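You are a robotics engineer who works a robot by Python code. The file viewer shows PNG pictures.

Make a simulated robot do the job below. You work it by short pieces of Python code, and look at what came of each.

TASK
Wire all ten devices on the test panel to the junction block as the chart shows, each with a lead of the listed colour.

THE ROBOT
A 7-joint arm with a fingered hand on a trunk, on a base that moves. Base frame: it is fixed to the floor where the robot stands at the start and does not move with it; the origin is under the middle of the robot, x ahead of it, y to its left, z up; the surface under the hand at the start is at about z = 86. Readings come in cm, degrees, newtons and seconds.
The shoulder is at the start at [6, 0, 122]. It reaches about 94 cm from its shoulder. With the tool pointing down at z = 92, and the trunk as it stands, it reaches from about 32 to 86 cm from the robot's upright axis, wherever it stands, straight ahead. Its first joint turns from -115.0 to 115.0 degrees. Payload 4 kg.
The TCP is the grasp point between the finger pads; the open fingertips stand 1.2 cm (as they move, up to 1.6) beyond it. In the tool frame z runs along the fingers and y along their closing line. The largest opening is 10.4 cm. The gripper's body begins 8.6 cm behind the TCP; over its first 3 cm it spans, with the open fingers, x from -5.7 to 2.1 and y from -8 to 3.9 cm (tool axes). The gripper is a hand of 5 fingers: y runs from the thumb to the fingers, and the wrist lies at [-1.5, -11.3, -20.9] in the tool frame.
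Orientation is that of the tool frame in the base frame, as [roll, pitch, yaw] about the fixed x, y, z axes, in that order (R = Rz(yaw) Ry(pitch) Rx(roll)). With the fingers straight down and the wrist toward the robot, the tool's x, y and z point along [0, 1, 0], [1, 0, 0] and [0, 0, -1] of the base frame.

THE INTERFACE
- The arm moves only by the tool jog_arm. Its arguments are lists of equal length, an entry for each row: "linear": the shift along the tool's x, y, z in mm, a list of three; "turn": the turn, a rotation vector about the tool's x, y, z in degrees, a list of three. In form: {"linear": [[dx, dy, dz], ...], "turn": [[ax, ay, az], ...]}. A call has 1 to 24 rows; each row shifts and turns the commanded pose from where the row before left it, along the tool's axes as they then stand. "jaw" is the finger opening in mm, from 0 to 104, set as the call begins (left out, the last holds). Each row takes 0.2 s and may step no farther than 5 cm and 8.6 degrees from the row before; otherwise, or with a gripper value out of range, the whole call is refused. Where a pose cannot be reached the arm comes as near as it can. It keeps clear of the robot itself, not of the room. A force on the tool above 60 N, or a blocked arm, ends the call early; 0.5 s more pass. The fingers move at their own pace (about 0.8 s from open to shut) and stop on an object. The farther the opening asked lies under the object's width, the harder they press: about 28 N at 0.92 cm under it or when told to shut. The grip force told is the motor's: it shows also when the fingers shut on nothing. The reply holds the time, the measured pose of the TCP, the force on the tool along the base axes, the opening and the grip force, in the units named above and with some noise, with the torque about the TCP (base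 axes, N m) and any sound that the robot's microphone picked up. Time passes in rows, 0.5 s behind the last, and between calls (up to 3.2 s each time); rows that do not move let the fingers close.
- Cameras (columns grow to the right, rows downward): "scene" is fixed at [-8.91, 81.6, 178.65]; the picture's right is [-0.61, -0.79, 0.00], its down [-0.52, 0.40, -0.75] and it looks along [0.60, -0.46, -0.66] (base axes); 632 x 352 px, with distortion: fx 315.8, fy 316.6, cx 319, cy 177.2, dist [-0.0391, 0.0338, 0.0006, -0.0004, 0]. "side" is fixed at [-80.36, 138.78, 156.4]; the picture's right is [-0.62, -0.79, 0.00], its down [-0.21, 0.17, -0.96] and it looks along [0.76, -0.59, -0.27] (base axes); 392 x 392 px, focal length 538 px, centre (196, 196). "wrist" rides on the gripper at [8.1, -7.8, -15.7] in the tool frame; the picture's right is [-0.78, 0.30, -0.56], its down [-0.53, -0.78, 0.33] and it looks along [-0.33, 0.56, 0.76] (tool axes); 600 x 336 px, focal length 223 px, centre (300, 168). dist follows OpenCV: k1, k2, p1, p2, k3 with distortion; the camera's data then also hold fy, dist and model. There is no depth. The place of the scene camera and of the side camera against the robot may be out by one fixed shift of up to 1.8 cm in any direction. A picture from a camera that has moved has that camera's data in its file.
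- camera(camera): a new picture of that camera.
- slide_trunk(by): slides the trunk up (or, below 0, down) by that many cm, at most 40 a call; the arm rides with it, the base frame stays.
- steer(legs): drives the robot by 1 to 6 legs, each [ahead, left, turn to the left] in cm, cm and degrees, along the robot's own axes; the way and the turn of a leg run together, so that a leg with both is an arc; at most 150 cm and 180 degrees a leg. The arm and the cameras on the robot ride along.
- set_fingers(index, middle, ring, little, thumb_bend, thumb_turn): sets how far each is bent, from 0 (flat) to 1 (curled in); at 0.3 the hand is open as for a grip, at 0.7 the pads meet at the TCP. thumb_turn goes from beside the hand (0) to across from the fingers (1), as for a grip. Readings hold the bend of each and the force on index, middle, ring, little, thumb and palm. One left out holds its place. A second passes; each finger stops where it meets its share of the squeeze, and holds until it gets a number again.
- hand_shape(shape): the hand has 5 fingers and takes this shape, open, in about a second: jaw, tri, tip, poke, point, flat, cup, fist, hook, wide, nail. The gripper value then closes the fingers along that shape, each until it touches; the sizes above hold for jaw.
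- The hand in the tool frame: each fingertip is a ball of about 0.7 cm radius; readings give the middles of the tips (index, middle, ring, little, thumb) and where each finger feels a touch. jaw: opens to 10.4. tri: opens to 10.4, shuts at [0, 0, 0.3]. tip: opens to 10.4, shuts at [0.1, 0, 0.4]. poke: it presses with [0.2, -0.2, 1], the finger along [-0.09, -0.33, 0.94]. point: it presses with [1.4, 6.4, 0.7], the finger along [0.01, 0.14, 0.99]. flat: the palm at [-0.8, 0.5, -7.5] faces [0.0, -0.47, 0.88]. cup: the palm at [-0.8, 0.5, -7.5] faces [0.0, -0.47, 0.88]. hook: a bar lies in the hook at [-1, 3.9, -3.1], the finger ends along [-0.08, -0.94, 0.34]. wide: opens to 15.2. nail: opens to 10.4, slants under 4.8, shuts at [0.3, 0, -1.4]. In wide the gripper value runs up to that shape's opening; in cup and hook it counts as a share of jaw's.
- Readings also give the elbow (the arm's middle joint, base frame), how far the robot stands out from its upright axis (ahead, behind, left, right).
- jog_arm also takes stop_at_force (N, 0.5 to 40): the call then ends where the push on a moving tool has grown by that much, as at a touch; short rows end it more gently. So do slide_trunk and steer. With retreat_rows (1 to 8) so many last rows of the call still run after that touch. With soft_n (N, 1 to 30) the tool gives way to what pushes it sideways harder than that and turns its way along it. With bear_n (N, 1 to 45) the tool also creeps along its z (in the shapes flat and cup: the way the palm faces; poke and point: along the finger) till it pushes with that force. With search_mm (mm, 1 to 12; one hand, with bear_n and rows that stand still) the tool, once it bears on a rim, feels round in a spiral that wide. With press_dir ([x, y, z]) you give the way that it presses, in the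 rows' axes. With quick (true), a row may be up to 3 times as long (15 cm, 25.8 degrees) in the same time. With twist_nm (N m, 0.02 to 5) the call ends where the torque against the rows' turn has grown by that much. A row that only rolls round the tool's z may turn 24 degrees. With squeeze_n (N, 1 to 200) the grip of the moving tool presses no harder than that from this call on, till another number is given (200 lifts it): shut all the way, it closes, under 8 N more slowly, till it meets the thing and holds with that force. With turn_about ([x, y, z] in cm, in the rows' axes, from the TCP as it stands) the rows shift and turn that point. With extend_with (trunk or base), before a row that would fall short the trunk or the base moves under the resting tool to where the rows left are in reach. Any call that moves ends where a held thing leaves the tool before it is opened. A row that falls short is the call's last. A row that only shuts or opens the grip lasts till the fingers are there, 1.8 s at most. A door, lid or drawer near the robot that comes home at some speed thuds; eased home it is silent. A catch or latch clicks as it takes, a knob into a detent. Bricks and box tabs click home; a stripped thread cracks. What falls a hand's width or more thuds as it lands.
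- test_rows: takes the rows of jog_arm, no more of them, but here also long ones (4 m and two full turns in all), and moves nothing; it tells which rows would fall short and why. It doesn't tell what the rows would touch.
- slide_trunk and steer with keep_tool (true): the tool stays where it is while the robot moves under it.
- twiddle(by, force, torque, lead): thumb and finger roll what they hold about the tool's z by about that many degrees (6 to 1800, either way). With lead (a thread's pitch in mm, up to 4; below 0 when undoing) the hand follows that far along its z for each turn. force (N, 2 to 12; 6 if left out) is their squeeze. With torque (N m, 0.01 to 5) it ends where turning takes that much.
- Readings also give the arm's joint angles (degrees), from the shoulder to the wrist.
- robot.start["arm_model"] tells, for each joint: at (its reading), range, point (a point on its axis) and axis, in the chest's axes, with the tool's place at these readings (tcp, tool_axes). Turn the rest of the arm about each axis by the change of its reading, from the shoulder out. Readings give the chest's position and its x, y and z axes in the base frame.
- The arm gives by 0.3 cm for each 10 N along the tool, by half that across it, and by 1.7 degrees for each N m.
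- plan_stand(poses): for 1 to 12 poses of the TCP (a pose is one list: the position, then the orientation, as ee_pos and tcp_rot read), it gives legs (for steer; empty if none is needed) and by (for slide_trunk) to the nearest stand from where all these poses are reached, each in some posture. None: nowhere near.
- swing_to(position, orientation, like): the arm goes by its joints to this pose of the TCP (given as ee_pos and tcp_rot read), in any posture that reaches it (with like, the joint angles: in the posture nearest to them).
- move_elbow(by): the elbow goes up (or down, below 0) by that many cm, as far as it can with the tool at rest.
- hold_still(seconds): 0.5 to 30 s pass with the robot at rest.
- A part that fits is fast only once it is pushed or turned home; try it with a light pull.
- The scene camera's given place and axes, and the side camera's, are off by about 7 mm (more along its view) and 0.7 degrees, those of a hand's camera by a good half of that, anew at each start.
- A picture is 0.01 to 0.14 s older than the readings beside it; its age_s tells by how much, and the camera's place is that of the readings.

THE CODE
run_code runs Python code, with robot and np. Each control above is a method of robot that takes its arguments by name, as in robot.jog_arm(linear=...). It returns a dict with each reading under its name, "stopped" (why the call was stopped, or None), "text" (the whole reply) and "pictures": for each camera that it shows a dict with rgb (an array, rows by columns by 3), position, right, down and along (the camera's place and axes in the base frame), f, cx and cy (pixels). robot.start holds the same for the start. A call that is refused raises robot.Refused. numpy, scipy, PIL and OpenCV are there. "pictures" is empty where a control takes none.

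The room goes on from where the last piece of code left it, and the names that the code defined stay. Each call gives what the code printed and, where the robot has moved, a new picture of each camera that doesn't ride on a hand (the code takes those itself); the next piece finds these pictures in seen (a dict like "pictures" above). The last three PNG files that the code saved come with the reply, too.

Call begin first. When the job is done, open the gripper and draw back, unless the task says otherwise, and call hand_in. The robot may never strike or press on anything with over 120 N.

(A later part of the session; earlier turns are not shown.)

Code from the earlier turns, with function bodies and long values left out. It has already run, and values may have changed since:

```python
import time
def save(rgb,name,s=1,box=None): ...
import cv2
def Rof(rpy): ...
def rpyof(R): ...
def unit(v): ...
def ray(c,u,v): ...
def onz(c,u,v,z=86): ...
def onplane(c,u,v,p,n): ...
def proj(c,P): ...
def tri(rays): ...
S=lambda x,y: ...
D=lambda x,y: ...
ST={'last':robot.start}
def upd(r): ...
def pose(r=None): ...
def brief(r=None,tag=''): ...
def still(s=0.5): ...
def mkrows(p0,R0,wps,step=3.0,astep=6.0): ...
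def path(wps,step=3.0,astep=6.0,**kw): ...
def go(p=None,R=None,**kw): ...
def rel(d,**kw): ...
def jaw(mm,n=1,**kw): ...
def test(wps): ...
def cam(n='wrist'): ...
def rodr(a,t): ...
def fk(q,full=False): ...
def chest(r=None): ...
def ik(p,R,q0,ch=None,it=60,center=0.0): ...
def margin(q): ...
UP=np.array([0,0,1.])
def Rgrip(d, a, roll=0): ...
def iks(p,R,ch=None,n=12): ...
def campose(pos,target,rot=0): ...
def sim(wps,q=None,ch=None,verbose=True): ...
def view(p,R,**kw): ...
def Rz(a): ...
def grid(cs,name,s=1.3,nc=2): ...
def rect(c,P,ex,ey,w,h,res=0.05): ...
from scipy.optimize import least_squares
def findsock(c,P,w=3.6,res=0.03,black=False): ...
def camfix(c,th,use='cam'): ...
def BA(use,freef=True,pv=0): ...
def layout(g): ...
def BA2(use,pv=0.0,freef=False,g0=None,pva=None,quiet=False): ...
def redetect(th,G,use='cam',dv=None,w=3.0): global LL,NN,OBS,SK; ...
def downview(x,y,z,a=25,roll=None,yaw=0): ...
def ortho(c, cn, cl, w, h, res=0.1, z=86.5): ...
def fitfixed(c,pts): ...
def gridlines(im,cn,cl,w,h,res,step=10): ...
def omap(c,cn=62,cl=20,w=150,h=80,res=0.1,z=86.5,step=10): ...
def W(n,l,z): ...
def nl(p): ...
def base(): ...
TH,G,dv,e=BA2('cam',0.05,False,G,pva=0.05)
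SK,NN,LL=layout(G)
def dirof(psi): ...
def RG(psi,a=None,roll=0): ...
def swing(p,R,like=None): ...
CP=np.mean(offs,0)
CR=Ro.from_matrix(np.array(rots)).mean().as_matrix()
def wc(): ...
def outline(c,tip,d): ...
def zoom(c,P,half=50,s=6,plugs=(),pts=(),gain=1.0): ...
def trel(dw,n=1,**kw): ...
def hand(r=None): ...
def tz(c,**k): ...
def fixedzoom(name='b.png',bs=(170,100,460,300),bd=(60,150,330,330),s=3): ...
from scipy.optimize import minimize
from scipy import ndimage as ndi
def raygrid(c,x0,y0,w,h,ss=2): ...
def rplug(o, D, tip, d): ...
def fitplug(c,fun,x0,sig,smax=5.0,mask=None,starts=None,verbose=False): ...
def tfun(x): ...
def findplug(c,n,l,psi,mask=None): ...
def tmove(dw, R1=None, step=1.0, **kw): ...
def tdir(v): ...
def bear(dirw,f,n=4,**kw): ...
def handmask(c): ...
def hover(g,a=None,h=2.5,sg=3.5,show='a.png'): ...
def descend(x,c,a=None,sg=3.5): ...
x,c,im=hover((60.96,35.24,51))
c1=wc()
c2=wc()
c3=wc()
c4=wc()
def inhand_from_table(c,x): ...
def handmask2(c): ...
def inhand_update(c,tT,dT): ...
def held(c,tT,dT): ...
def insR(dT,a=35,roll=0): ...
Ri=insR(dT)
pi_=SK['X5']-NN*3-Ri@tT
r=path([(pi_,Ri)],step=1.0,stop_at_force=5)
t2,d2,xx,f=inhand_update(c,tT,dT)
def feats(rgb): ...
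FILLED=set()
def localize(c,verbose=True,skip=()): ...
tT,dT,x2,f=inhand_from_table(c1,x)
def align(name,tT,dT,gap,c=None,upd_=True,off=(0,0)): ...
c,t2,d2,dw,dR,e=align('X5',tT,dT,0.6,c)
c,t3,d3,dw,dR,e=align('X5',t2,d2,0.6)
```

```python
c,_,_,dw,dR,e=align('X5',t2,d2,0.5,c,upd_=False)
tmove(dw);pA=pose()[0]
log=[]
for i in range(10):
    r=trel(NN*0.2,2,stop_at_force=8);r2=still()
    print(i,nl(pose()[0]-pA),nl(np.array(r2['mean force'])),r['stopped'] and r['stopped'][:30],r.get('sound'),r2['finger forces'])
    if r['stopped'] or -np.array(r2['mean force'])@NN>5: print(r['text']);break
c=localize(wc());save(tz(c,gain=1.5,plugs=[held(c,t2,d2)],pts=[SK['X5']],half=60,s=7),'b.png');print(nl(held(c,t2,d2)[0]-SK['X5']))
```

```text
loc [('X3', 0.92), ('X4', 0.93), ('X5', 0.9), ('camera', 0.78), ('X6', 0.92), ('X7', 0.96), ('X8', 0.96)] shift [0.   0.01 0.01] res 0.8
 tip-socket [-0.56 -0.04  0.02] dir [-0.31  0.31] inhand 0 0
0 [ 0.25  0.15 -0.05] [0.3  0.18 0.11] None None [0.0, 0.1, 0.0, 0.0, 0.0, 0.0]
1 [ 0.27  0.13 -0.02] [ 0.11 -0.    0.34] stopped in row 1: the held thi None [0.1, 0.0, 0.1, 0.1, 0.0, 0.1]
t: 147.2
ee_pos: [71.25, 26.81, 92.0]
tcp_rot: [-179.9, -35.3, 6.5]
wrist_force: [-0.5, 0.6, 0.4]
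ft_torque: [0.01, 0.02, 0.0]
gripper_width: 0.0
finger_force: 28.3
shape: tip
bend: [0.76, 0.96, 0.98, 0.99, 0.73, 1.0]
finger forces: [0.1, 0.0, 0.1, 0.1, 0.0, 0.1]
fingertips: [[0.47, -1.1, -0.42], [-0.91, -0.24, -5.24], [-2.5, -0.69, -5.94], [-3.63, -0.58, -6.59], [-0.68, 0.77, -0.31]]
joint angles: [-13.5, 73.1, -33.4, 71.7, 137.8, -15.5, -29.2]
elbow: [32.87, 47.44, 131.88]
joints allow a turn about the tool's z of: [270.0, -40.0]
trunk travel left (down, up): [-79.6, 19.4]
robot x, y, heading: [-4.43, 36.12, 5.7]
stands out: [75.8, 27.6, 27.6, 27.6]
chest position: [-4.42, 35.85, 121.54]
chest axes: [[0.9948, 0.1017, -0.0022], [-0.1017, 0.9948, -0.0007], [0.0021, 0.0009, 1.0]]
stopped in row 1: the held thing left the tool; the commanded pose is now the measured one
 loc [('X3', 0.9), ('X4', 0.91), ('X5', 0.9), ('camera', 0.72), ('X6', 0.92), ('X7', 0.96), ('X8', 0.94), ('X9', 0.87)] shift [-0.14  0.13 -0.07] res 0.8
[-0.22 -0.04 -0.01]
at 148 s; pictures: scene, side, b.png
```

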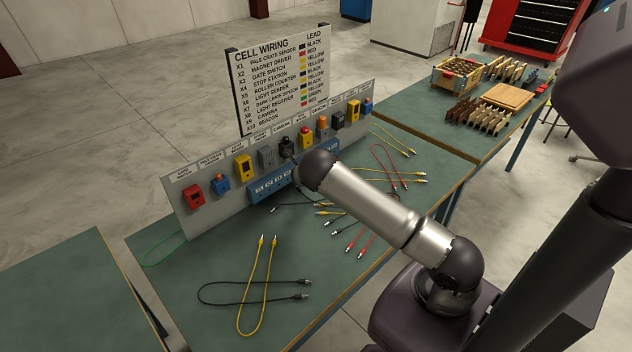

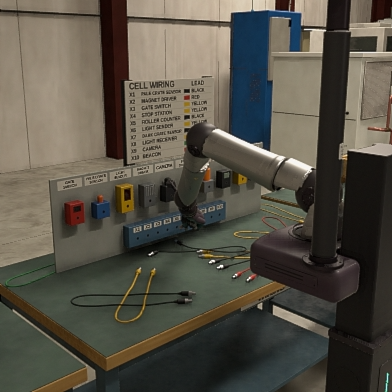

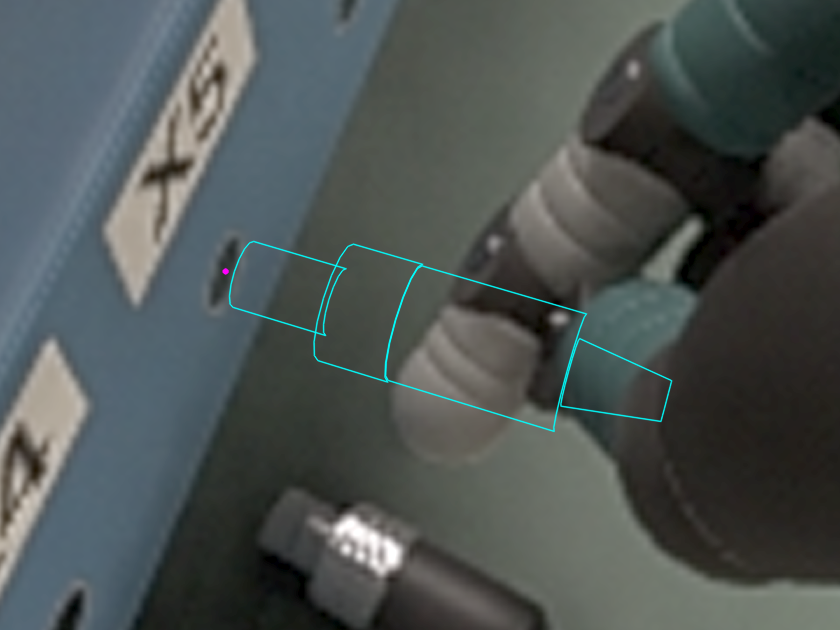

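```python
tmove(-NN*6+UP*4,step=2);jaw(28);still();c=wc();hand()
save(c['rgb'],'a.png',2)
save(omap(c,66,24,36,26,0.04,86.6,2),'b.png')
```

```text
w 2.94 ff 0.1 [0.0, 0.0, 0.0, 0.1, 0.1, 0.1] tips [-0.06, 2.09, 0.44] [-0.97, -0.25, -4.67] [0.03, -2.23, 0.33] F [-0.3   0.24  0.22]
at 151 s; pictures: scene, side, a.png, b.png
```

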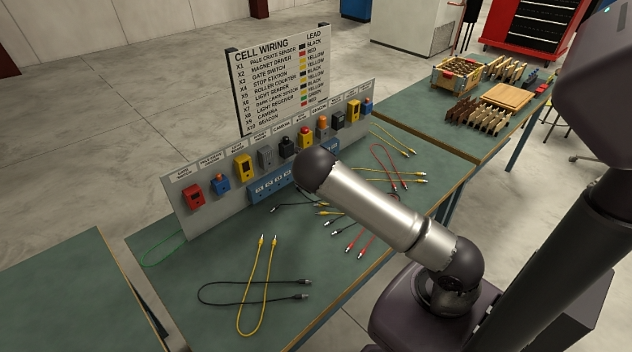

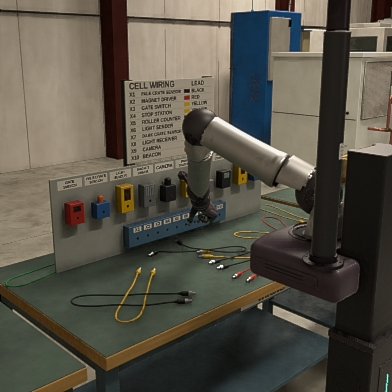

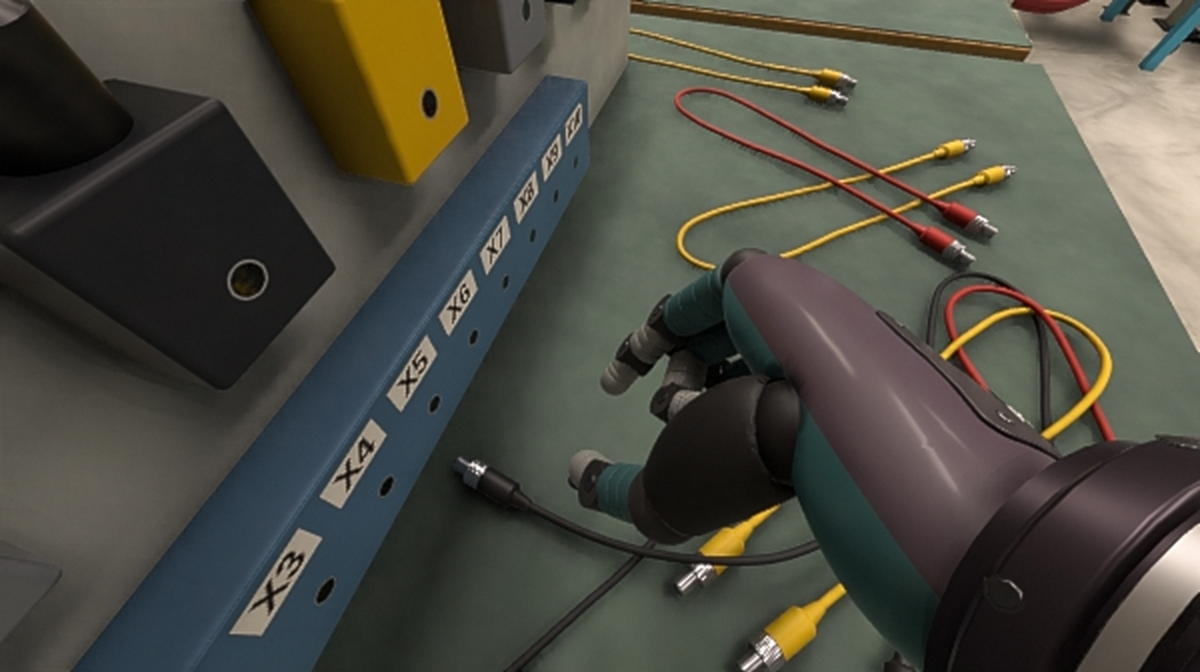

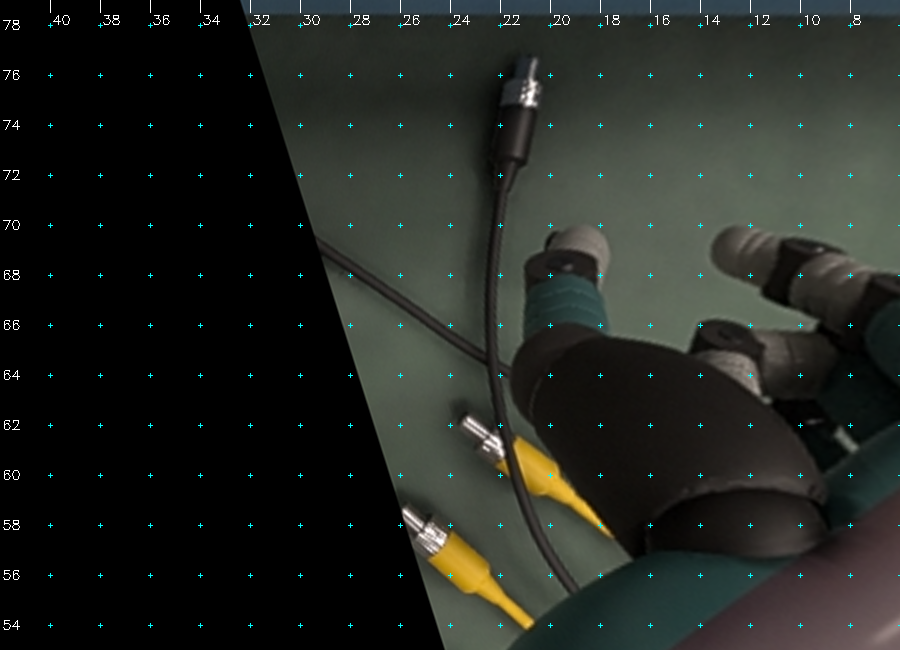

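```python
ROLL=-0.5
x,c,im=hover((73.5,21.5,-10));descend(x,c)
r=bear(-UP,4,6,jaw=20);print(nl(pose()[0]),r['stopped']);hand()
r=bear(-UP,4,6,jaw=0,squeeze_n=10);print(nl(pose()[0]),r['stopped']);hand();print(r.get('touch'))
c1=wc();tT,dT,x2,f=inhand_from_table(c1,x);print(tT,dT,x2,f,nl(c1['tool'][0]))
tmove(UP*1.0,step=0.5)
ims=[im]
def watch(n=6,dt=10):
    out=[]
    for i in range(n):
        r=still(0.5 if i==0 else dt);c=wc();print(r['t'],r['gripper_width'],r['finger forces'],r['fingertips'][0],r['fingertips'][4],r.get('touch'),inhand_update(c,tT,dT)[2])
        out.append(tz(c,gain=1.5,half=45,s=5))
        if r['gripper_width']<0.5:break
    return out
ims+=watch(7)
grid(ims[:8],'a.png',0.85,4)
```

```text
plug [ 73.35  21.5  -16.29] 0.174
touch [73.28 21.45 87.39] stopped in row 7: the force on the tool 
[73.22 21.47 87.08] None
  w 2.04 ff 0.8 [0.3, 0.0, 0.1, 0.1, 3.6, 0.0] tips [0.01, 1.56, 0.39] [-0.88, -0.45, -4.98] [0.1, -1.39, 0.18] F [-0.58 -0.45  4.03] 
[73.26 21.59 87.14] None
  w 1.56 ff 9.8 [7.5, 0.0, 0.0, 0.0, 10.9, 0.0] tips [0.07, 1.3, 0.26] [-0.88, -0.17, -5.81] [0.24, -1.11, 0.19] F [-0.02  0.56  3.67] 
[[0.01, 0.91, 0.34], None, None, None, [0.08, -0.76, 0.49]]
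[2.71 0.09 2.35] [0.82 0.   0.58] [ 73.59  21.48 -16.22] 0.16523920975666923 [73.31 21.66 87.1 ]
161.5 1.55 [7.1, 0.1, 0.1, 0.0, 7.7, 0.0] [0.07, 1.3, 0.26] [0.03, -1.04, 0.26] [[0.0, 0.95, 0.41], None, None, None, [0.12, -0.59, 0.32]] [-0.06 -0.04 -1.29]
171.5 1.55 [7.3, 0.0, 0.0, 0.0, 7.7, 0.0] [0.07, 1.3, 0.26] [0.11, -1.09, 0.23] [[-0.03, 0.87, 0.36], None, None, None, [0.24, -0.62, 0.26]] [ 0.01 -0.   -0.67]
181.5 1.34 [7.3, 0.0, 0.1, 0.0, 7.6, 0.0] [0.0, 1.37, 0.41] [0.16, -1.01, 0.2] [[-0.05, 0.87, 0.48], None, None, None, [0.06, -0.56, 0.35]] [-0.03  0.01 -2.9 ]
191.5 1.35 [6.5, 0.0, 0.0, 0.0, 7.0, 0.1] [0.1, 1.38, 0.38] [0.14, -1.07, 0.31] [[-0.01, 0.94, 0.36], None, None, None, [-0.05, -0.44, 0.31]] [-0.08 -0.04 -2.01]
201.7 1.19 [7.7, 0.0, 0.1, 0.0, 8.1, 0.0] [0.01, 1.29, 0.43] [0.2, -0.96, 0.19] [[-0.02, 0.96, 0.36], None, None, None, [0.13, -0.55, 0.26]] [-0.06  0.08  3.04]
212.1 1.19 [7.6, 0.0, 0.0, 0.0, 8.2, 0.1] [0.01, 1.29, 0.43] [0.2, -0.96, 0.19] [[0.05, 0.91, 0.42], None, None, None, [0.03, -0.51, 0.31]] [-0.03  0.03  1.67]
222.1 1.23 [7.8, 0.0, 0.0, 0.0, 8.2, 0.0] [-0.07, 1.37, 0.34] [0.2, -0.96, 0.19] [[-0.01, 0.88, 0.39], None, None, None, [0.1, -0.55, 0.26]] [-0.04 -0.01 -1.43]
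at 222 s; pictures: scene, side, a.png
```

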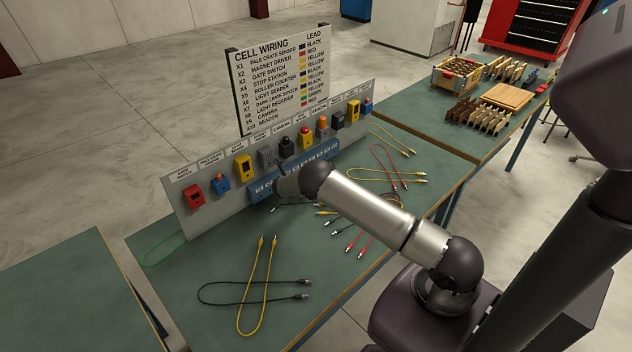

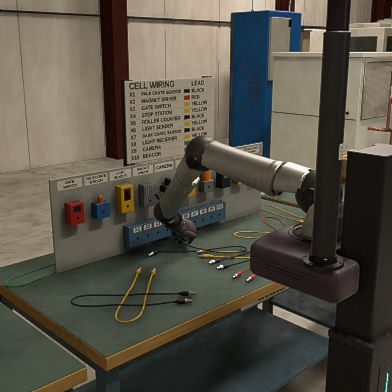

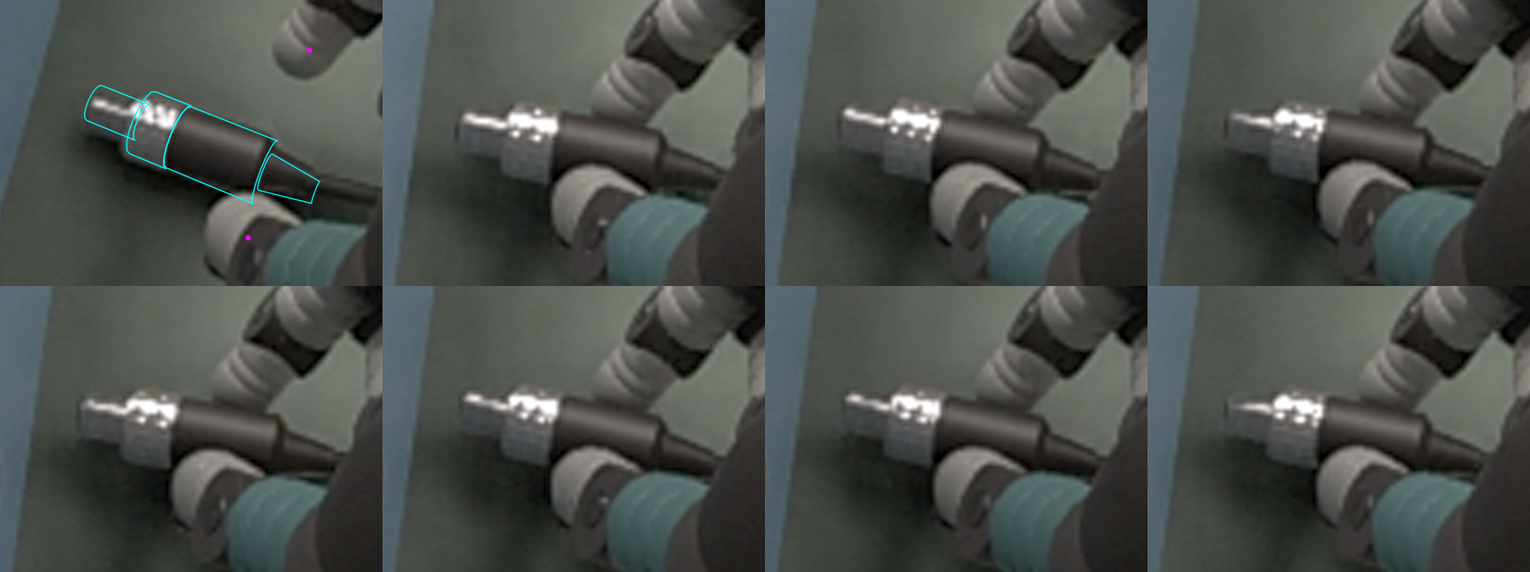

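```python
t0=time.time();cs=[wc() for i in range(3)];print(time.time()-t0)
c=dict(cs[0]);avg=np.mean([k['rgb'].astype(np.float32) for k in cs],0)
def chan(rgb):
    f=rgb.astype(np.float32)+5
    a=np.log(f[...,1]/f[...,0]);b=np.log(f[...,1]/f[...,2]);g=f[...,1]-(f[...,0]+f[...,2])/2
    return [np.clip(128+a*700,0,255),np.clip(128+b*700,0,255),np.clip(128+g*12,0,255)]
ims=[]
for src in (cs[0]['rgb'],avg):
    for ch in chan(src):
        c['rgb']=np.dstack([ch]*3).astype(np.uint8);ims.append(tz(c,half=45,s=5,plugs=[held(c,tT,dT)]))
grid(ims,'a.png',1,3)
```

```text
2.828197956085205
at 222 s; pictures: a.png
```

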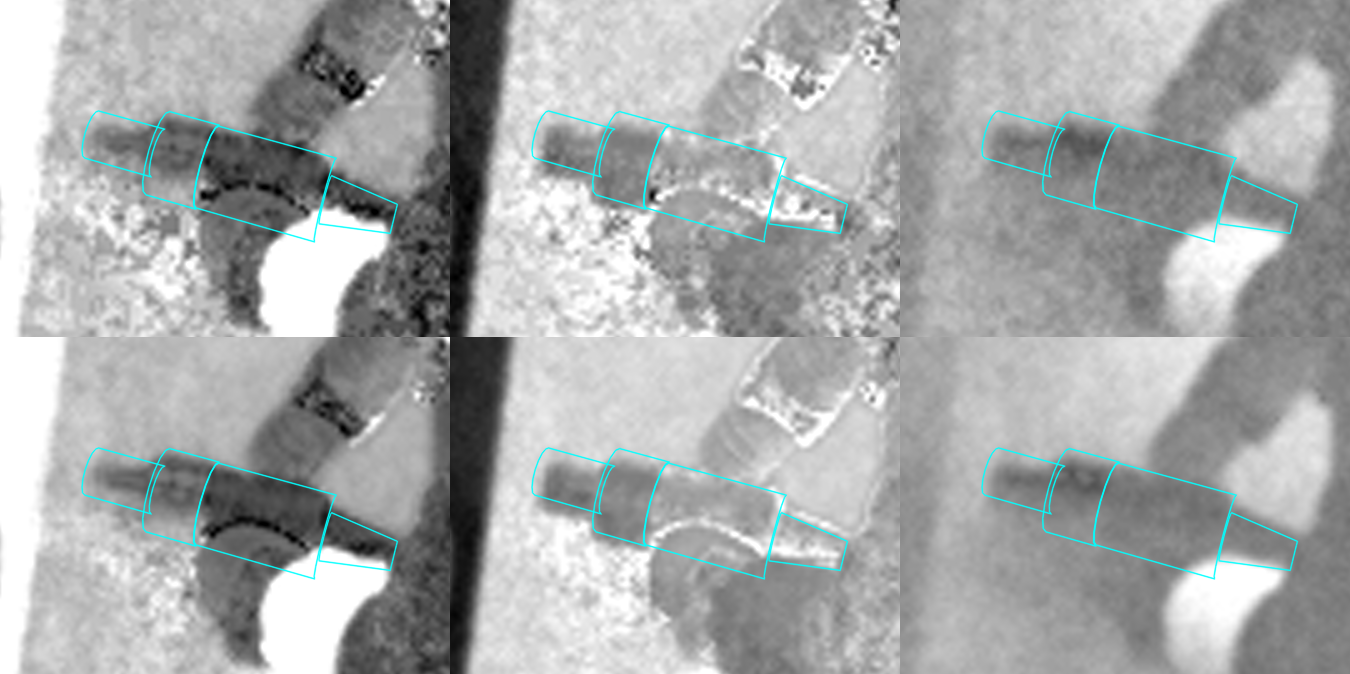

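```python
def feats(rgb):
    f=rgb.astype(np.float32)+12;L=np.log(f.mean(2));L=np.minimum(L,np.median(L)+0.25)
    return np.dstack([L*0.7,np.log(f[...,1]/f[...,0])*2.0,np.log(f[...,1]/f[...,2])*3.0])
def wc(n=1):
    c=cam()
    if n>1: c['rgb']=np.mean([c['rgb']]+[cam()['rgb'] for i in range(n-1)],0).round().astype(np.uint8)
    Rc=np.c_[c['right'],c['down'],c['along']];u,s,vt=np.linalg.svd(Rc);R=u@vt@CR.T
    d=camfix(c,TH);d['tool']=(np.array(c['position'])-R@CP,R);d['raw']=c;return d
RP,RN,RB=0.43,0.75,0.72
def edgefit(c,fun,x0,sig,mask=None,rng_=2.0):
    f=c['rgb'].astype(np.float32)+15
    F=np.dstack([np.log(f.mean(2)),np.log(f[...,1]/f[...,0])*1.5,np.log(f[...,1]/f[...,2])*2.0])
    F=cv2.GaussianBlur(F,(0,0),0.5)
    def segs(x):
        tip,d=fun(x);v=unit(tip-d*2-c['position']);s=unit(np.cross(d,v));u=np.cross(s,d)
        P=[];N=[]
        t=np.linspace(0,1,10)[:,None]
        for a,b,r in((0.15,1.1,RP),(1.35,2.1,RN),(2.3,3.2,RB),(3.2,4.1,RB)):
            for sg in(1,-1): P.append(tip-d*(a+(b-a)*t)+s*sg*r);N.append(s)
        th=np.linspace(-1.0,1.0,10)[:,None]
        P.append(tip-d*2.17+RB*(np.sin(th)*s-np.cos(th)*u));N.append(d)
        P.append(tip-d*0.03+0.36*(np.sin(th)*s+np.sign(v@d)*-np.cos(th)*u));N.append(d)
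        return np.array(P),np.array(N)
    P,N=segs(x0);ok=np.ones(P.shape[:2],bool)
    if mask is not None:
        uv=proj(c,P.reshape(-1,3)).astype(int);ok=~mask[uv[:,1].clip(0,335),uv[:,0].clip(0,599)].reshape(P.shape[:2])
    px=np.linalg.norm(P[0,0]-c['position'])/223
    def score(x):
        P,N=segs(x);out=[]
        for sg in(1,-1):
            uv=(proj(c,(P+N[:,None]*sg*px*0.8).reshape(-1,3))-0.5).astype(np.float32)
            out.append(np.stack([ndi.map_coordinates(F[...,k],[uv[:,1],uv[:,0]],order=1,mode='nearest') for k in range(3)],-1).reshape(P.shape[0],-1,3))
        g=((out[0]-out[1])*ok[...,None]).sum(1)/np.maximum(ok.sum(1),1)[:,None]
        m=np.linalg.norm(g,axis=1);wt=ok.mean(1)*np.array([1]*8+[1.5,0.7])
        return -(wt*np.log(1+m/0.08)).sum()+0.5*(((x-x0)/(np.array(sig)*rng_))**2).sum()*0.3
    x0=np.array(x0,float);sig=np.array(sig,float);best=None
    for st in [(0,0,0),(0,1,0),(0,-1,0),(0,0,1),(0,0,-1),(1,0,0),(-1,0,0)]:
        xs=x0+np.array(st)*sig
        s=minimize(lambda z:score(xs+z*sig),np.zeros(3),method='Nelder-Mead',options=dict(initial_simplex=np.vstack([np.zeros(3),np.eye(3)*0.6]),xatol=0.03,fatol=1e-3,maxfev=120))
        if best is None or s.fun<best[0]: best=(s.fun,xs+s.x*sig)
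    return best[1],best[0]
def inhand_update(c,tT,dT,both=False):
    p,R=c['tool'];sT=unit(np.array([0,1,0])-dT*dT[1])
    def fun(x):
        d=unit(dT+sT*np.radians(x[2]));return p+R@(tT-dT*2.0+dT*x[0]+sT*x[1]+d*2.0),R@d
    hm=handmask2(c)
    if both: print('   region',fitplug(c,fun,[0,0,0],[0.12,0.12,3],smax=4.3,mask=hm)[0])
    x,f=edgefit(c,fun,np.zeros(3),[0.1,0.08,2.5],hm)
    tip,d=fun(x);return R.T@(tip-p),R.T@d,x,f
ims=[]
for cc in [c1,c2,c3,c4]+cs[:2]:
    t_,d_,xx,f=inhand_update(cc,tT,dT,True);print(xx,f,t_,d_)
    ims.append(tz(cc,gain=1.8,half=36,s=7,plugs=[held(cc,t_,d_)]))
grid(ims,'a.png',1,3)
```

```text
region [ 0.01 -0.08 -1.48]
[-0.02 -0.19 -1.45] -15.039354018929615 [ 2.7  -0.14  2.35] [ 0.82 -0.03  0.58]
   region [-0.23 -0.15 -1.01]
[-0.2  -0.17 -2.05] -11.670349799698698 [ 2.55 -0.15  2.24] [ 0.82 -0.04  0.58]
   region [-0.19 -0.11  0.31]
[-0.16 -0.13 -0.85] -11.590808877261255 [ 2.58 -0.07  2.26] [ 0.82 -0.01  0.58]
   region [-0.19 -0.12  0.04]
[-0.16 -0.13 -0.9 ] -11.67274277649418 [ 2.58 -0.07  2.26] [ 0.82 -0.02  0.58]
   region [-0.06 -0.07 -4.48]
[-0.04 -0.2  -2.08] -13.118446049845664 [ 2.68 -0.18  2.33] [ 0.82 -0.04  0.58]
   region [-0.05 -0.08 -4.  ]
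[-0.04 -0.2  -2.12] -13.29401720298243 [ 2.68 -0.18  2.33] [ 0.82 -0.04  0.58]
at 222 s; pictures: a.png
```

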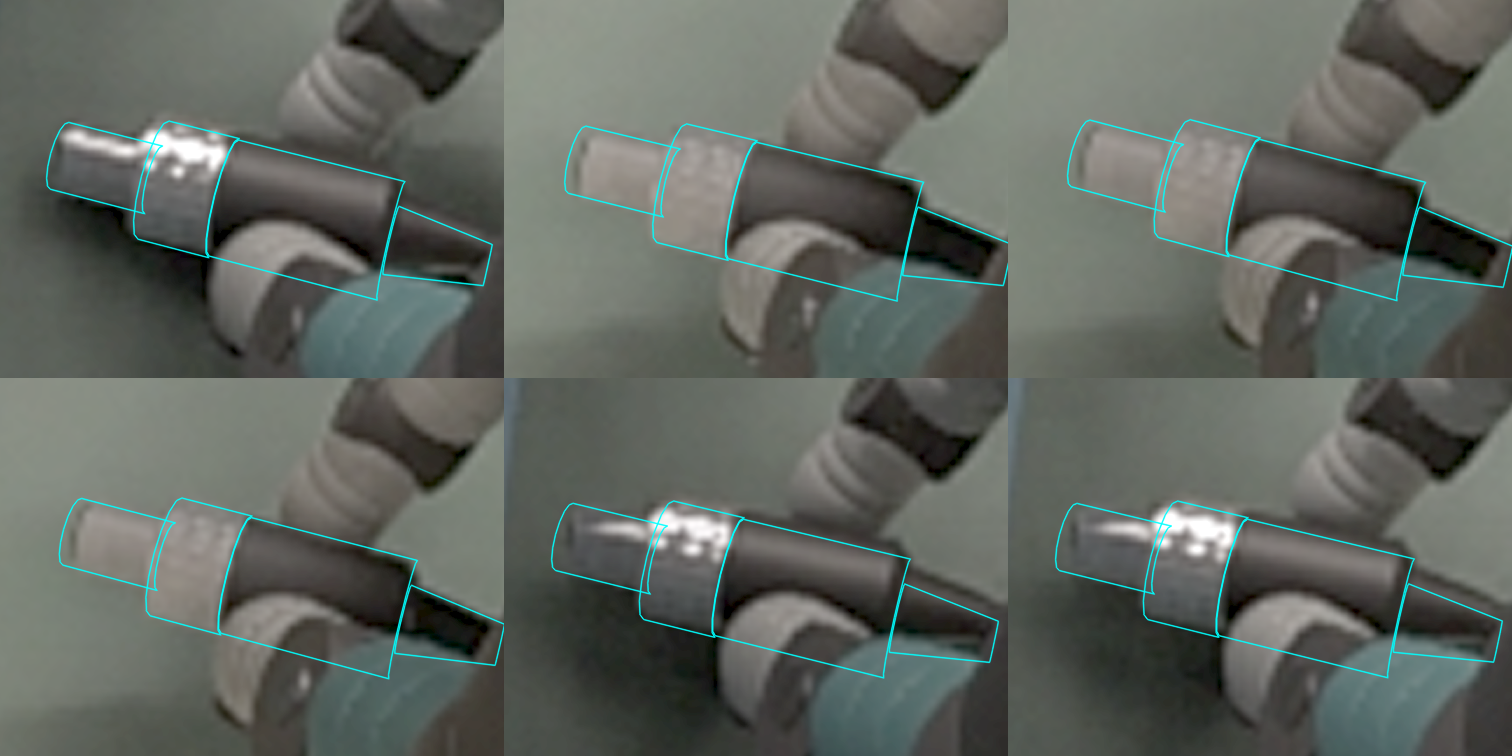

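```python
tT,dT=t_,d_
tmove(UP*2-NN*2.5)
Ri=insR(dT);pi_=SK['X5']-NN*3-Ri@tT
go(pi_,Ri,step=1.5,astep=4);still();hand()
c,t2,d2,dw,dR,e=align('X5',tT,dT,1.5,wc(2))
tmove(dw,dR,step=0.5,stop_at_force=4);still()
c,_,_,dw,dR,e=align('X5',t2,d2,0.4,upd_=False)
im1=tz(c,gain=1.5,plugs=[held(c,t2,d2)],pts=[SK['X5']],half=55,s=6)
tmove(dw);pA=pose()[0]
for i in range(10):
    r=trel(NN*0.2,2,stop_at_force=6);r2=still()
    print(i,nl(pose()[0]-pA),nl(np.array(r2['mean force'])),r['stopped'] and r['stopped'][:50],r.get('sound'),r2['finger forces'])
    if r['stopped'] or -np.array(r2['mean force'])@NN>4: print(r['text']);break
c=localize(wc());print(nl(held(c,t2,d2)[0]-SK['X5']))
save(np.hstack([im1,tz(c,gain=1.5,plugs=[held(c,t2,d2)],pts=[SK['X5']],half=55,s=6)]),'b.png')
```

```text
w 1.23 ff 9.6 [7.6, 0.0, 0.0, 0.0, 7.9, 0.0] tips [-0.07, 1.37, 0.34] [-0.74, -0.17, -5.88] [0.18, -1.01, 0.16] F [-0.28 -0.84 -0.17] 
 loc [('X3', 0.93), ('X4', 0.93), ('X5', 0.94), ('camera', 0.78), ('X6', 0.94), ('X7', 0.93), ('X8', 0.97)] shift [ 0.07 -0.05 -0.08] res 0.5
 tip-socket [-3.06 -0.14  0.05] dir [-3.34  0.09] inhand [0.01 0.07 3.34] -13.22
 loc [('X3', 0.92), ('X4', 0.93), ('X5', 0.92), ('camera', 0.74), ('X6', 0.94), ('X7', 0.94), ('X8', 0.97)] shift [-0.08  0.02 -0.01] res 0.4
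 tip-socket [-1.49 -0.06 -0.02] dir [-0.15 -0.13] inhand 0 0
0 [ 0.23 -0.02  0.02] [-0.11  0.19  0.06] None None [7.6, 0.0, 0.0, 0.0, 7.9, 0.0]
1 [ 0.34 -0.03  0.02] [0.25 0.01 0.16] None None [7.6, 0.1, 0.0, 0.0, 7.9, 0.1]
2 [0.62 0.03 0.01] [ 0.18 -0.06  0.21] None None [7.5, 0.1, 0.0, 0.0, 7.9, 0.0]
3 [0.77 0.02 0.08] [-2.21  0.01  0.27] None None [7.6, 0.1, 0.0, 0.1, 8.1, 0.0]
4 [ 0.84 -0.01  0.02] [-3.58 -0.66  0.58] None None [8.1, 0.1, 0.0, 0.0, 8.0, 0.0]
5 [ 1.07  0.04 -0.02] [-4.96 -0.39  0.22] None None [8.0, 0.0, 0.0, 0.0, 8.2, 0.0]
t: 235.6
ee_pos: [71.92, 26.81, 91.96]
tcp_rot: [179.8, -35.0, 6.9]
wrist_force: [-5.1, -1.6, -0.1]
ft_torque: [0.04, 0.0, -0.02]
gripper_width: 1.22
finger_force: 10.4
shape: tip
bend: [0.64, 1.0, 1.0, 1.0, 0.67, 1.0]
finger forces: [8.1, 0.0, 0.0, 0.1, 8.0, 0.0]
fingertips: [[-0.07, 1.37, 0.34], [-0.74, -0.17, -5.88], [-2.52, -0.35, -6.45], [-3.72, -0.46, -7.09], [0.08, -0.94, 0.18]]
touch: [[-0.03, 0.92, 0.53], -, -, -, [0.0, -0.54, 0.3]]
joint angles: [-9.8, 72.0, -27.1, 69.7, 127.3, -19.1, -24.2]
elbow: [33.68, 45.39, 132.39]
joints allow a turn about the tool's z of: [270.0, -30.0]
trunk travel left (down, up): [-79.5, 19.5]
robot x, y, heading: [-4.43, 36.11, 5.7]
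stands out: [76.5, 27.6, 27.6, 27.6]
chest position: [-4.43, 35.82, 121.53]
chest axes: [[0.9948, 0.1017, -0.0016], [-0.1017, 0.9948, -0.0005], [0.0016, 0.0007, 1.0]]
 loc [('X4', 0.88), ('camera', 0.75), ('X6', 0.92), ('X7', 0.96), ('X8', 0.91)] shift [-0.08 -0.11 -0.1 ] res 0.5
[ 0.59 -0.07 -0.08]
at 236 s; pictures: scene, side, b.png
```

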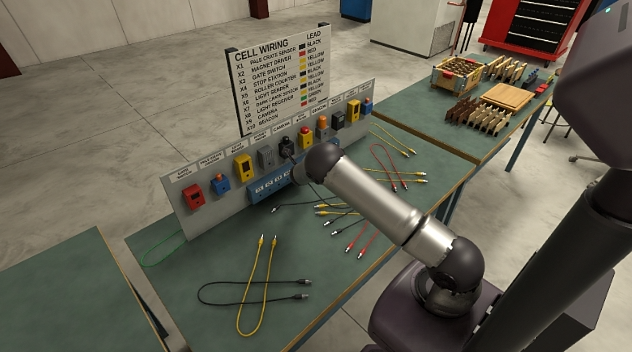

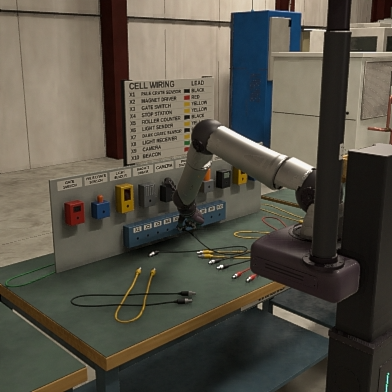

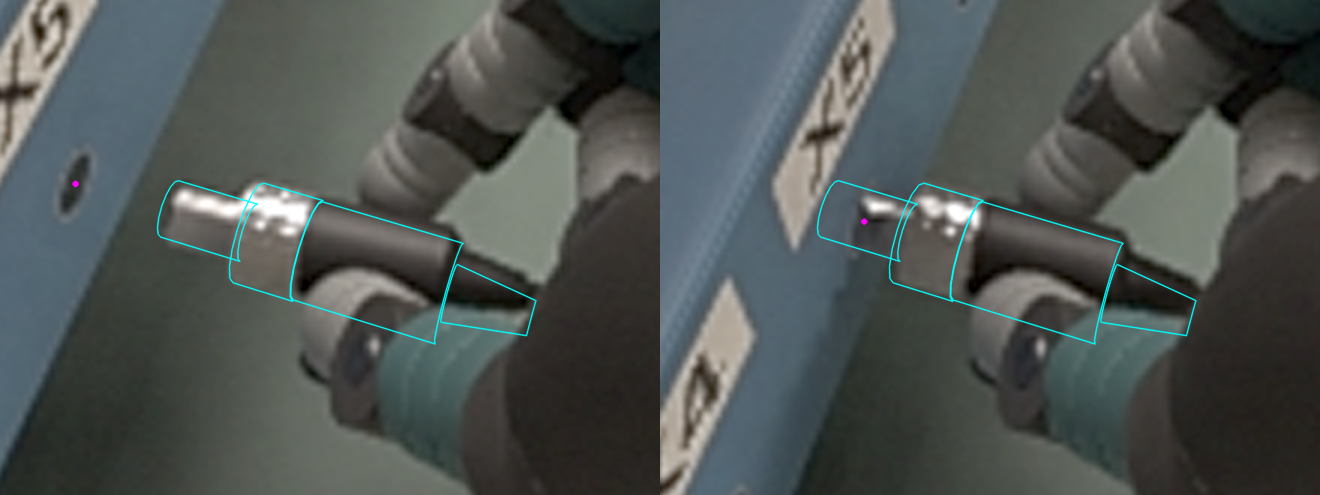

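```python
jaw(0,2,squeeze_n=20)
for i in range(8):
    r=trel(NN*0.2,2,stop_at_force=10);r2=still()
    print(i,nl(pose()[0]-pA),nl(np.array(r2['mean force'])),r['stopped'] and r['stopped'][:50],[l for l in (r['text']+'\n'+r2['text']).split('\n') if 'sound' in l or 'click' in l or 'hear' in l],r2['finger forces'])
    if r['stopped'] or -np.array(r2['mean force'])@NN>16: print(r['text']);break
c=localize(wc());print(nl(held(c,t2,d2)[0]-SK['X5']))
save(np.hstack([tz(c,gain=1.5,half=55,s=6),tz(c,gain=1.5,plugs=[(SK['X5']+NN*1.25,NN)],pts=[SK['X5']],half=55,s=6)]),'b.png')
```

```text
0 [ 1.12 -0.11 -0.06] [-7.13  0.2   0.88] None [] [16.9, 0.1, 0.1, 0.0, 18.5, 0.0]
1 [ 1.18 -0.12 -0.06] [-10.96   1.23   0.73] None [] [16.5, 0.0, 0.0, 0.1, 19.7, 0.0]
2 [ 1.21 -0.14 -0.07] [-14.16   1.33   1.35] None [] [16.3, 0.0, 0.0, 0.1, 19.6, 0.0]
3 [ 1.26 -0.03  0.04] [-17.     0.91   1.12] None [] [16.3, 0.1, 0.0, 0.0, 19.6, 0.1]
t: 241.3
ee_pos: [72.12, 26.73, 92.04]
tcp_rot: [179.7, -34.7, 6.7]
wrist_force: [-17.0, -1.0, 1.3]
ft_torque: [0.02, 0.04, -0.01]
gripper_width: 1.06
finger_force: 19.8
shape: tip
bend: [0.65, 1.0, 1.0, 1.0, 0.67, 1.0]
finger forces: [16.5, 0.0, 0.1, 0.0, 19.6, 0.0]
fingertips: [[0.06, 1.32, 0.43], [-0.89, -0.33, -5.93], [-2.52, -0.35, -6.45], [-3.72, -0.46, -7.09], [-0.07, -1.0, 0.23]]
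touch: [[-0.02, 0.93, 0.39], -, -, -, [-0.1, -0.45, 0.29]]
joint angles: [-8.6, 72.2, -25.5, 68.1, 127.5, -20.7, -25.8]
elbow: [33.66, 44.7, 132.0]
joints allow a turn about the tool's z of: [110.0, -30.0]
trunk travel left (down, up): [-79.5, 19.5]
robot x, y, heading: [-4.44, 36.11, 5.7]
stands out: [76.8, 27.6, 27.6, 27.6]
chest position: [-4.7, 35.93, 121.47]
chest axes: [[0.9948, 0.1016, -0.0002], [-0.1016, 0.9948, -0.0007], [0.0001, 0.0007, 1.0]]
 loc [('X4', 0.86), ('camera', 0.75), ('X6', 0.91), ('X7', 0.95)] shift [-0.07 -0.02  0.04] res 0.5
[ 0.9  -0.14 -0.08]
at 242 s; pictures: scene, side, b.png
```

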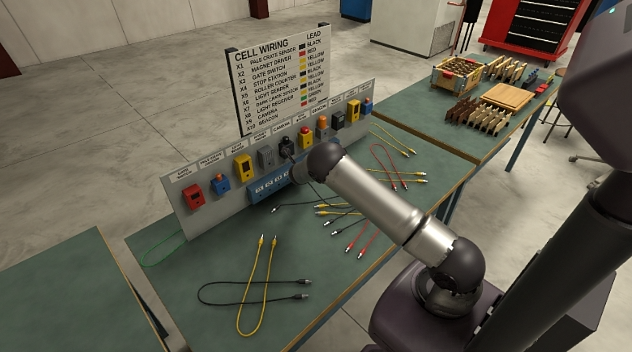

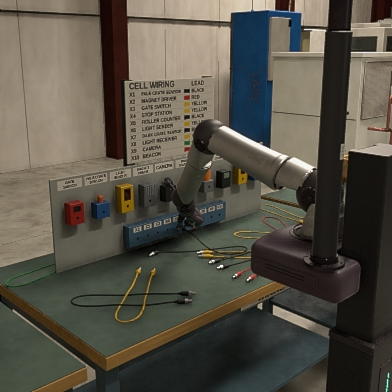

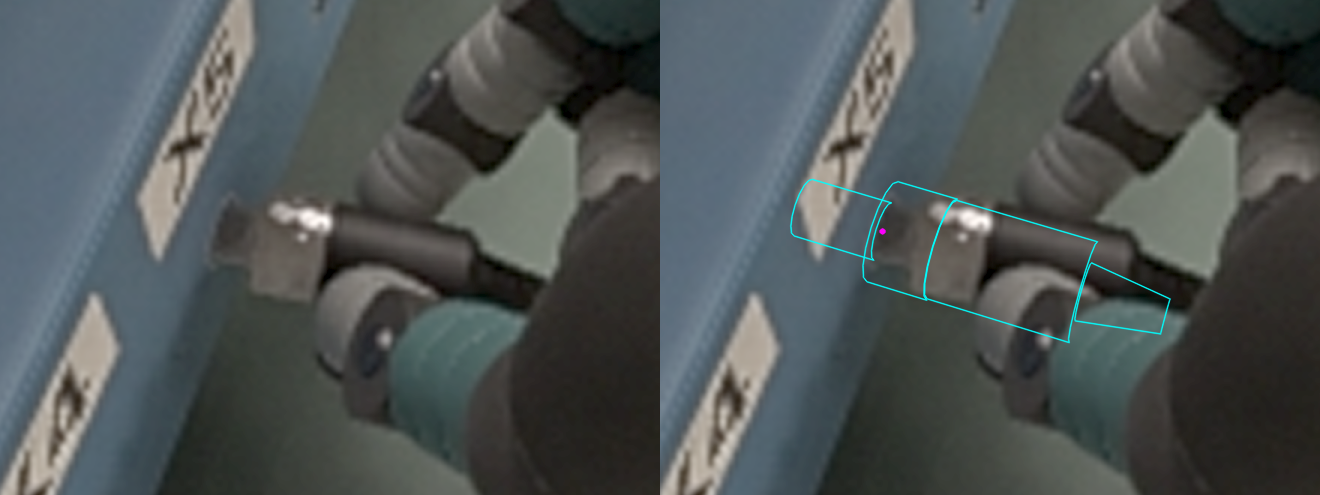

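```python
def sockfit(c,name,x0=(0.6,0,0),mask=True):
    # x: depth of pin, lateral offset at the face, yaw
    def fun(x):
        d=dirof(x[2]);return SK[name]+LL*x[1]+d*x[0],d
    hm=handmask2(c) if mask else None
    return edgefit(c,fun,np.array(x0,float),[0.15,0.04,3],hm)[0],fun
xs,fun=sockfit(c,'X5',(0.6,0,-4));print(xs)
p,R=c['tool'];print('pinch',nl(p+R@(t2-d2*3.3)-SK['X5']))
def F(): 
    r=still();return nl(np.array(r['mean force']))
trel(-NN*0.65,2);print(F())
trel(LL*0.2+UP*0.05,2);print(F())
c=localize(wc());xs,fun=sockfit(c,'X5',(0.6,0,0));print(xs);p,R=c['tool'];print('pinch',nl(p+R@(t2-d2*3.3)-SK['X5']))
im1=tz(c,gain=1.5,plugs=[fun(xs)],half=55,s=6)
def snd(r): return {k:v for k,v in r.items() if k not in robot.start and k not in('touch','mean force',"joints allow a turn about the tool's z of")}
for i in range(8):
    r=trel(NN*0.2,2,stop_at_force=10);f_=F()
    print(i,nl(pose()[0]-pA),f_,r['stopped'] and r['stopped'][:50],snd(r),snd(ST['last']))
    if r['stopped'] or -f_[0]>16: break
c=localize(wc());xs,fun=sockfit(c,'X5',(0.8,0,0));print(xs);p,R=c['tool'];print('pinch',nl(p+R@(t2-d2*3.3)-SK['X5']))
save(np.hstack([im1,tz(c,gain=1.5,plugs=[fun(xs)],half=55,s=6)]),'b.png')
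```

```text
[ 0.58 -0.    1.37]
pinch [-2.4  -0.11 -0.04]
[-6.96  1.08  0.68]
[-5.73  0.43  0.58]
 loc [('X3', 0.85), ('X4', 0.84), ('camera', 0.72), ('X6', 0.92), ('X7', 0.95)] shift [-0.14  0.11 -0.02] res 0.8
[ 0.66 -0.   -3.26]
pinch [-2.59  0.23  0.03]
0 [1.24 0.11 0.05] [-7.79  0.77  0.86] None {} {}
1 [1.27 0.17 0.18] [-10.98   0.63   1.92] None {} {}
2 [1.68 0.09 0.13] [-8.58 -0.89  4.14] None {} {}
3 [2.01 0.12 0.18] [-6.34 -1.2   5.33] None {} {}
4 [2.21 0.19 0.27] [-6.11 -1.54  5.5 ] None {} {}
5 [2.26 0.13 0.27] [-5.93 -1.49  5.11] None {} {}
6 [2.54 0.11 0.31] [-5.75 -1.61  5.79] None {} {}
7 [2.93 0.23 0.38] [-5.69 -1.27  5.22] None {} {}
 loc [('camera', 0.76)] shift [-0.03  0.07 -0.07] res 0.2
[ 0.77 -0.03 -0.09]
pinch [-0.84 -0.    0.19]
at 255 s; pictures: scene, side, b.png
```

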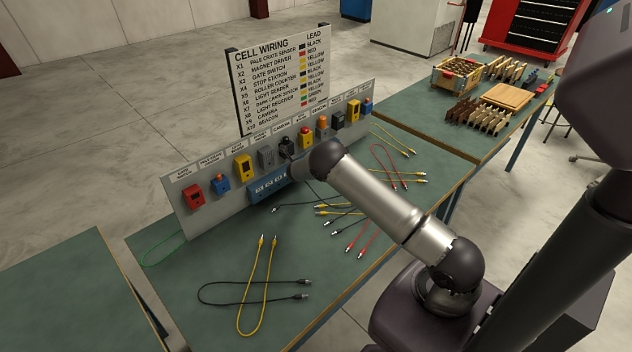

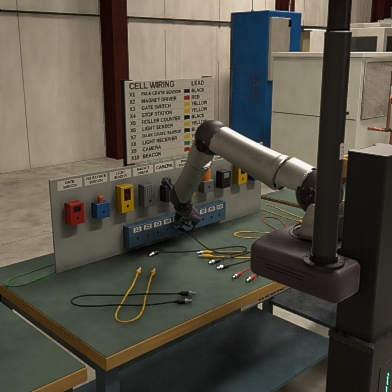

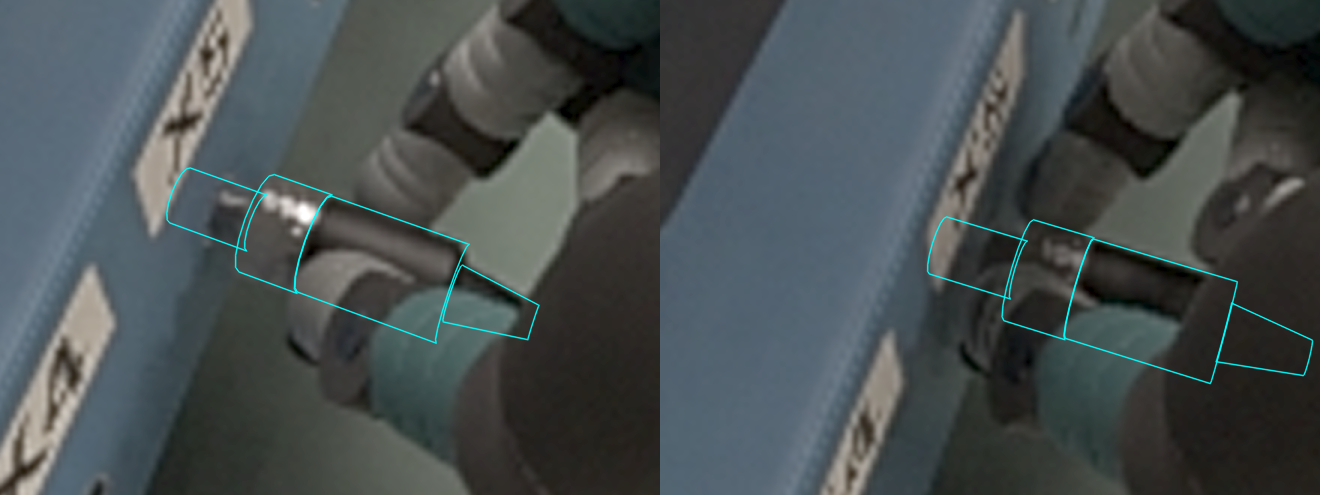

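```python
r=jaw(26,2);print(r['text'])
tmove(UP*3-NN*3);still();c=localize(wc(2));hand()
im1=zoom(c,SK['X5']-NN*2,50,6,gain=1.5);ca=c
go(W(68,22,97),RG(30,55,-30));still();c=localize(wc(2));print(ST['last']['joint angles'])
save(np.hstack([im1,zoom(c,SK['X5']-NN*2,50,6,gain=1.5)]),'b.png');save(c['rgb'],'a.png',2)
```

```text
t: 257.0
ee_pos: [73.68, 26.95, 92.47]
tcp_rot: [179.8, -35.2, 7.1]
wrist_force: [-0.2, 0.0, -0.8]
mean force: [-0.38, -0.11, 0.54]
ft_torque: [0.0, -0.01, 0.01]
gripper_width: 2.58
finger_force: 0.1
shape: tip
bend: [0.6, 0.93, 0.95, 0.96, 0.61, 1.0]
finger forces: [0.1, 0.1, 0.0, 0.0, 0.1, 0.1]
fingertips: [[0.04, 1.99, 0.33], [-1.02, -0.38, -4.87], [-2.49, -0.67, -5.64], [-3.6, -0.79, -6.22], [-0.05, -2.11, 0.29]]
joint angles: [-7.0, 72.4, -23.3, 65.2, 127.3, -22.2, -27.5]
elbow: [33.67, 43.63, 132.26]
joints allow a turn about the tool's z of: [90.0, -20.0]
trunk travel left (down, up): [-79.5, 19.5]
robot x, y, heading: [-4.43, 36.12, 5.7]
stands out: [78.4, 27.6, 27.6, 27.6]
chest position: [-4.34, 35.82, 121.56]
chest axes: [[0.9948, 0.1017, -0.0023], [-0.1017, 0.9948, -0.0006], [0.0022, 0.0008, 1.0]]
 loc [('X3', 0.91), ('X4', 0.93), ('camera', 0.9), ('X6', 0.96), ('stop', 0.97), ('X7', 0.95), ('X8', 0.92)] shift [ 0.12 -0.02  0.02] res 0.4
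  w 2.58 ff 0.1 [0.0, 0.0, 0.0, 0.0, 0.0, 0.0] tips [0.04, 1.99, 0.33] [-0.91, -0.41, -4.73] [-0.05, -2.11, 0.29] F [0.11 0.13 0.24] 
 loc [('X1', 0.9), ('X2', 0.92), ('X3', 0.92), ('X4', 0.93), ('magnet', 0.91), ('camera', 0.91), ('stop', 0.98)] shift [0.03 0.02 0.06] res 0.3
[-3.0, 70.5, -20.4, 98.4, 13.0, -67.9, 61.8]
at 263 s; pictures: scene, side, b.png, a.png
```

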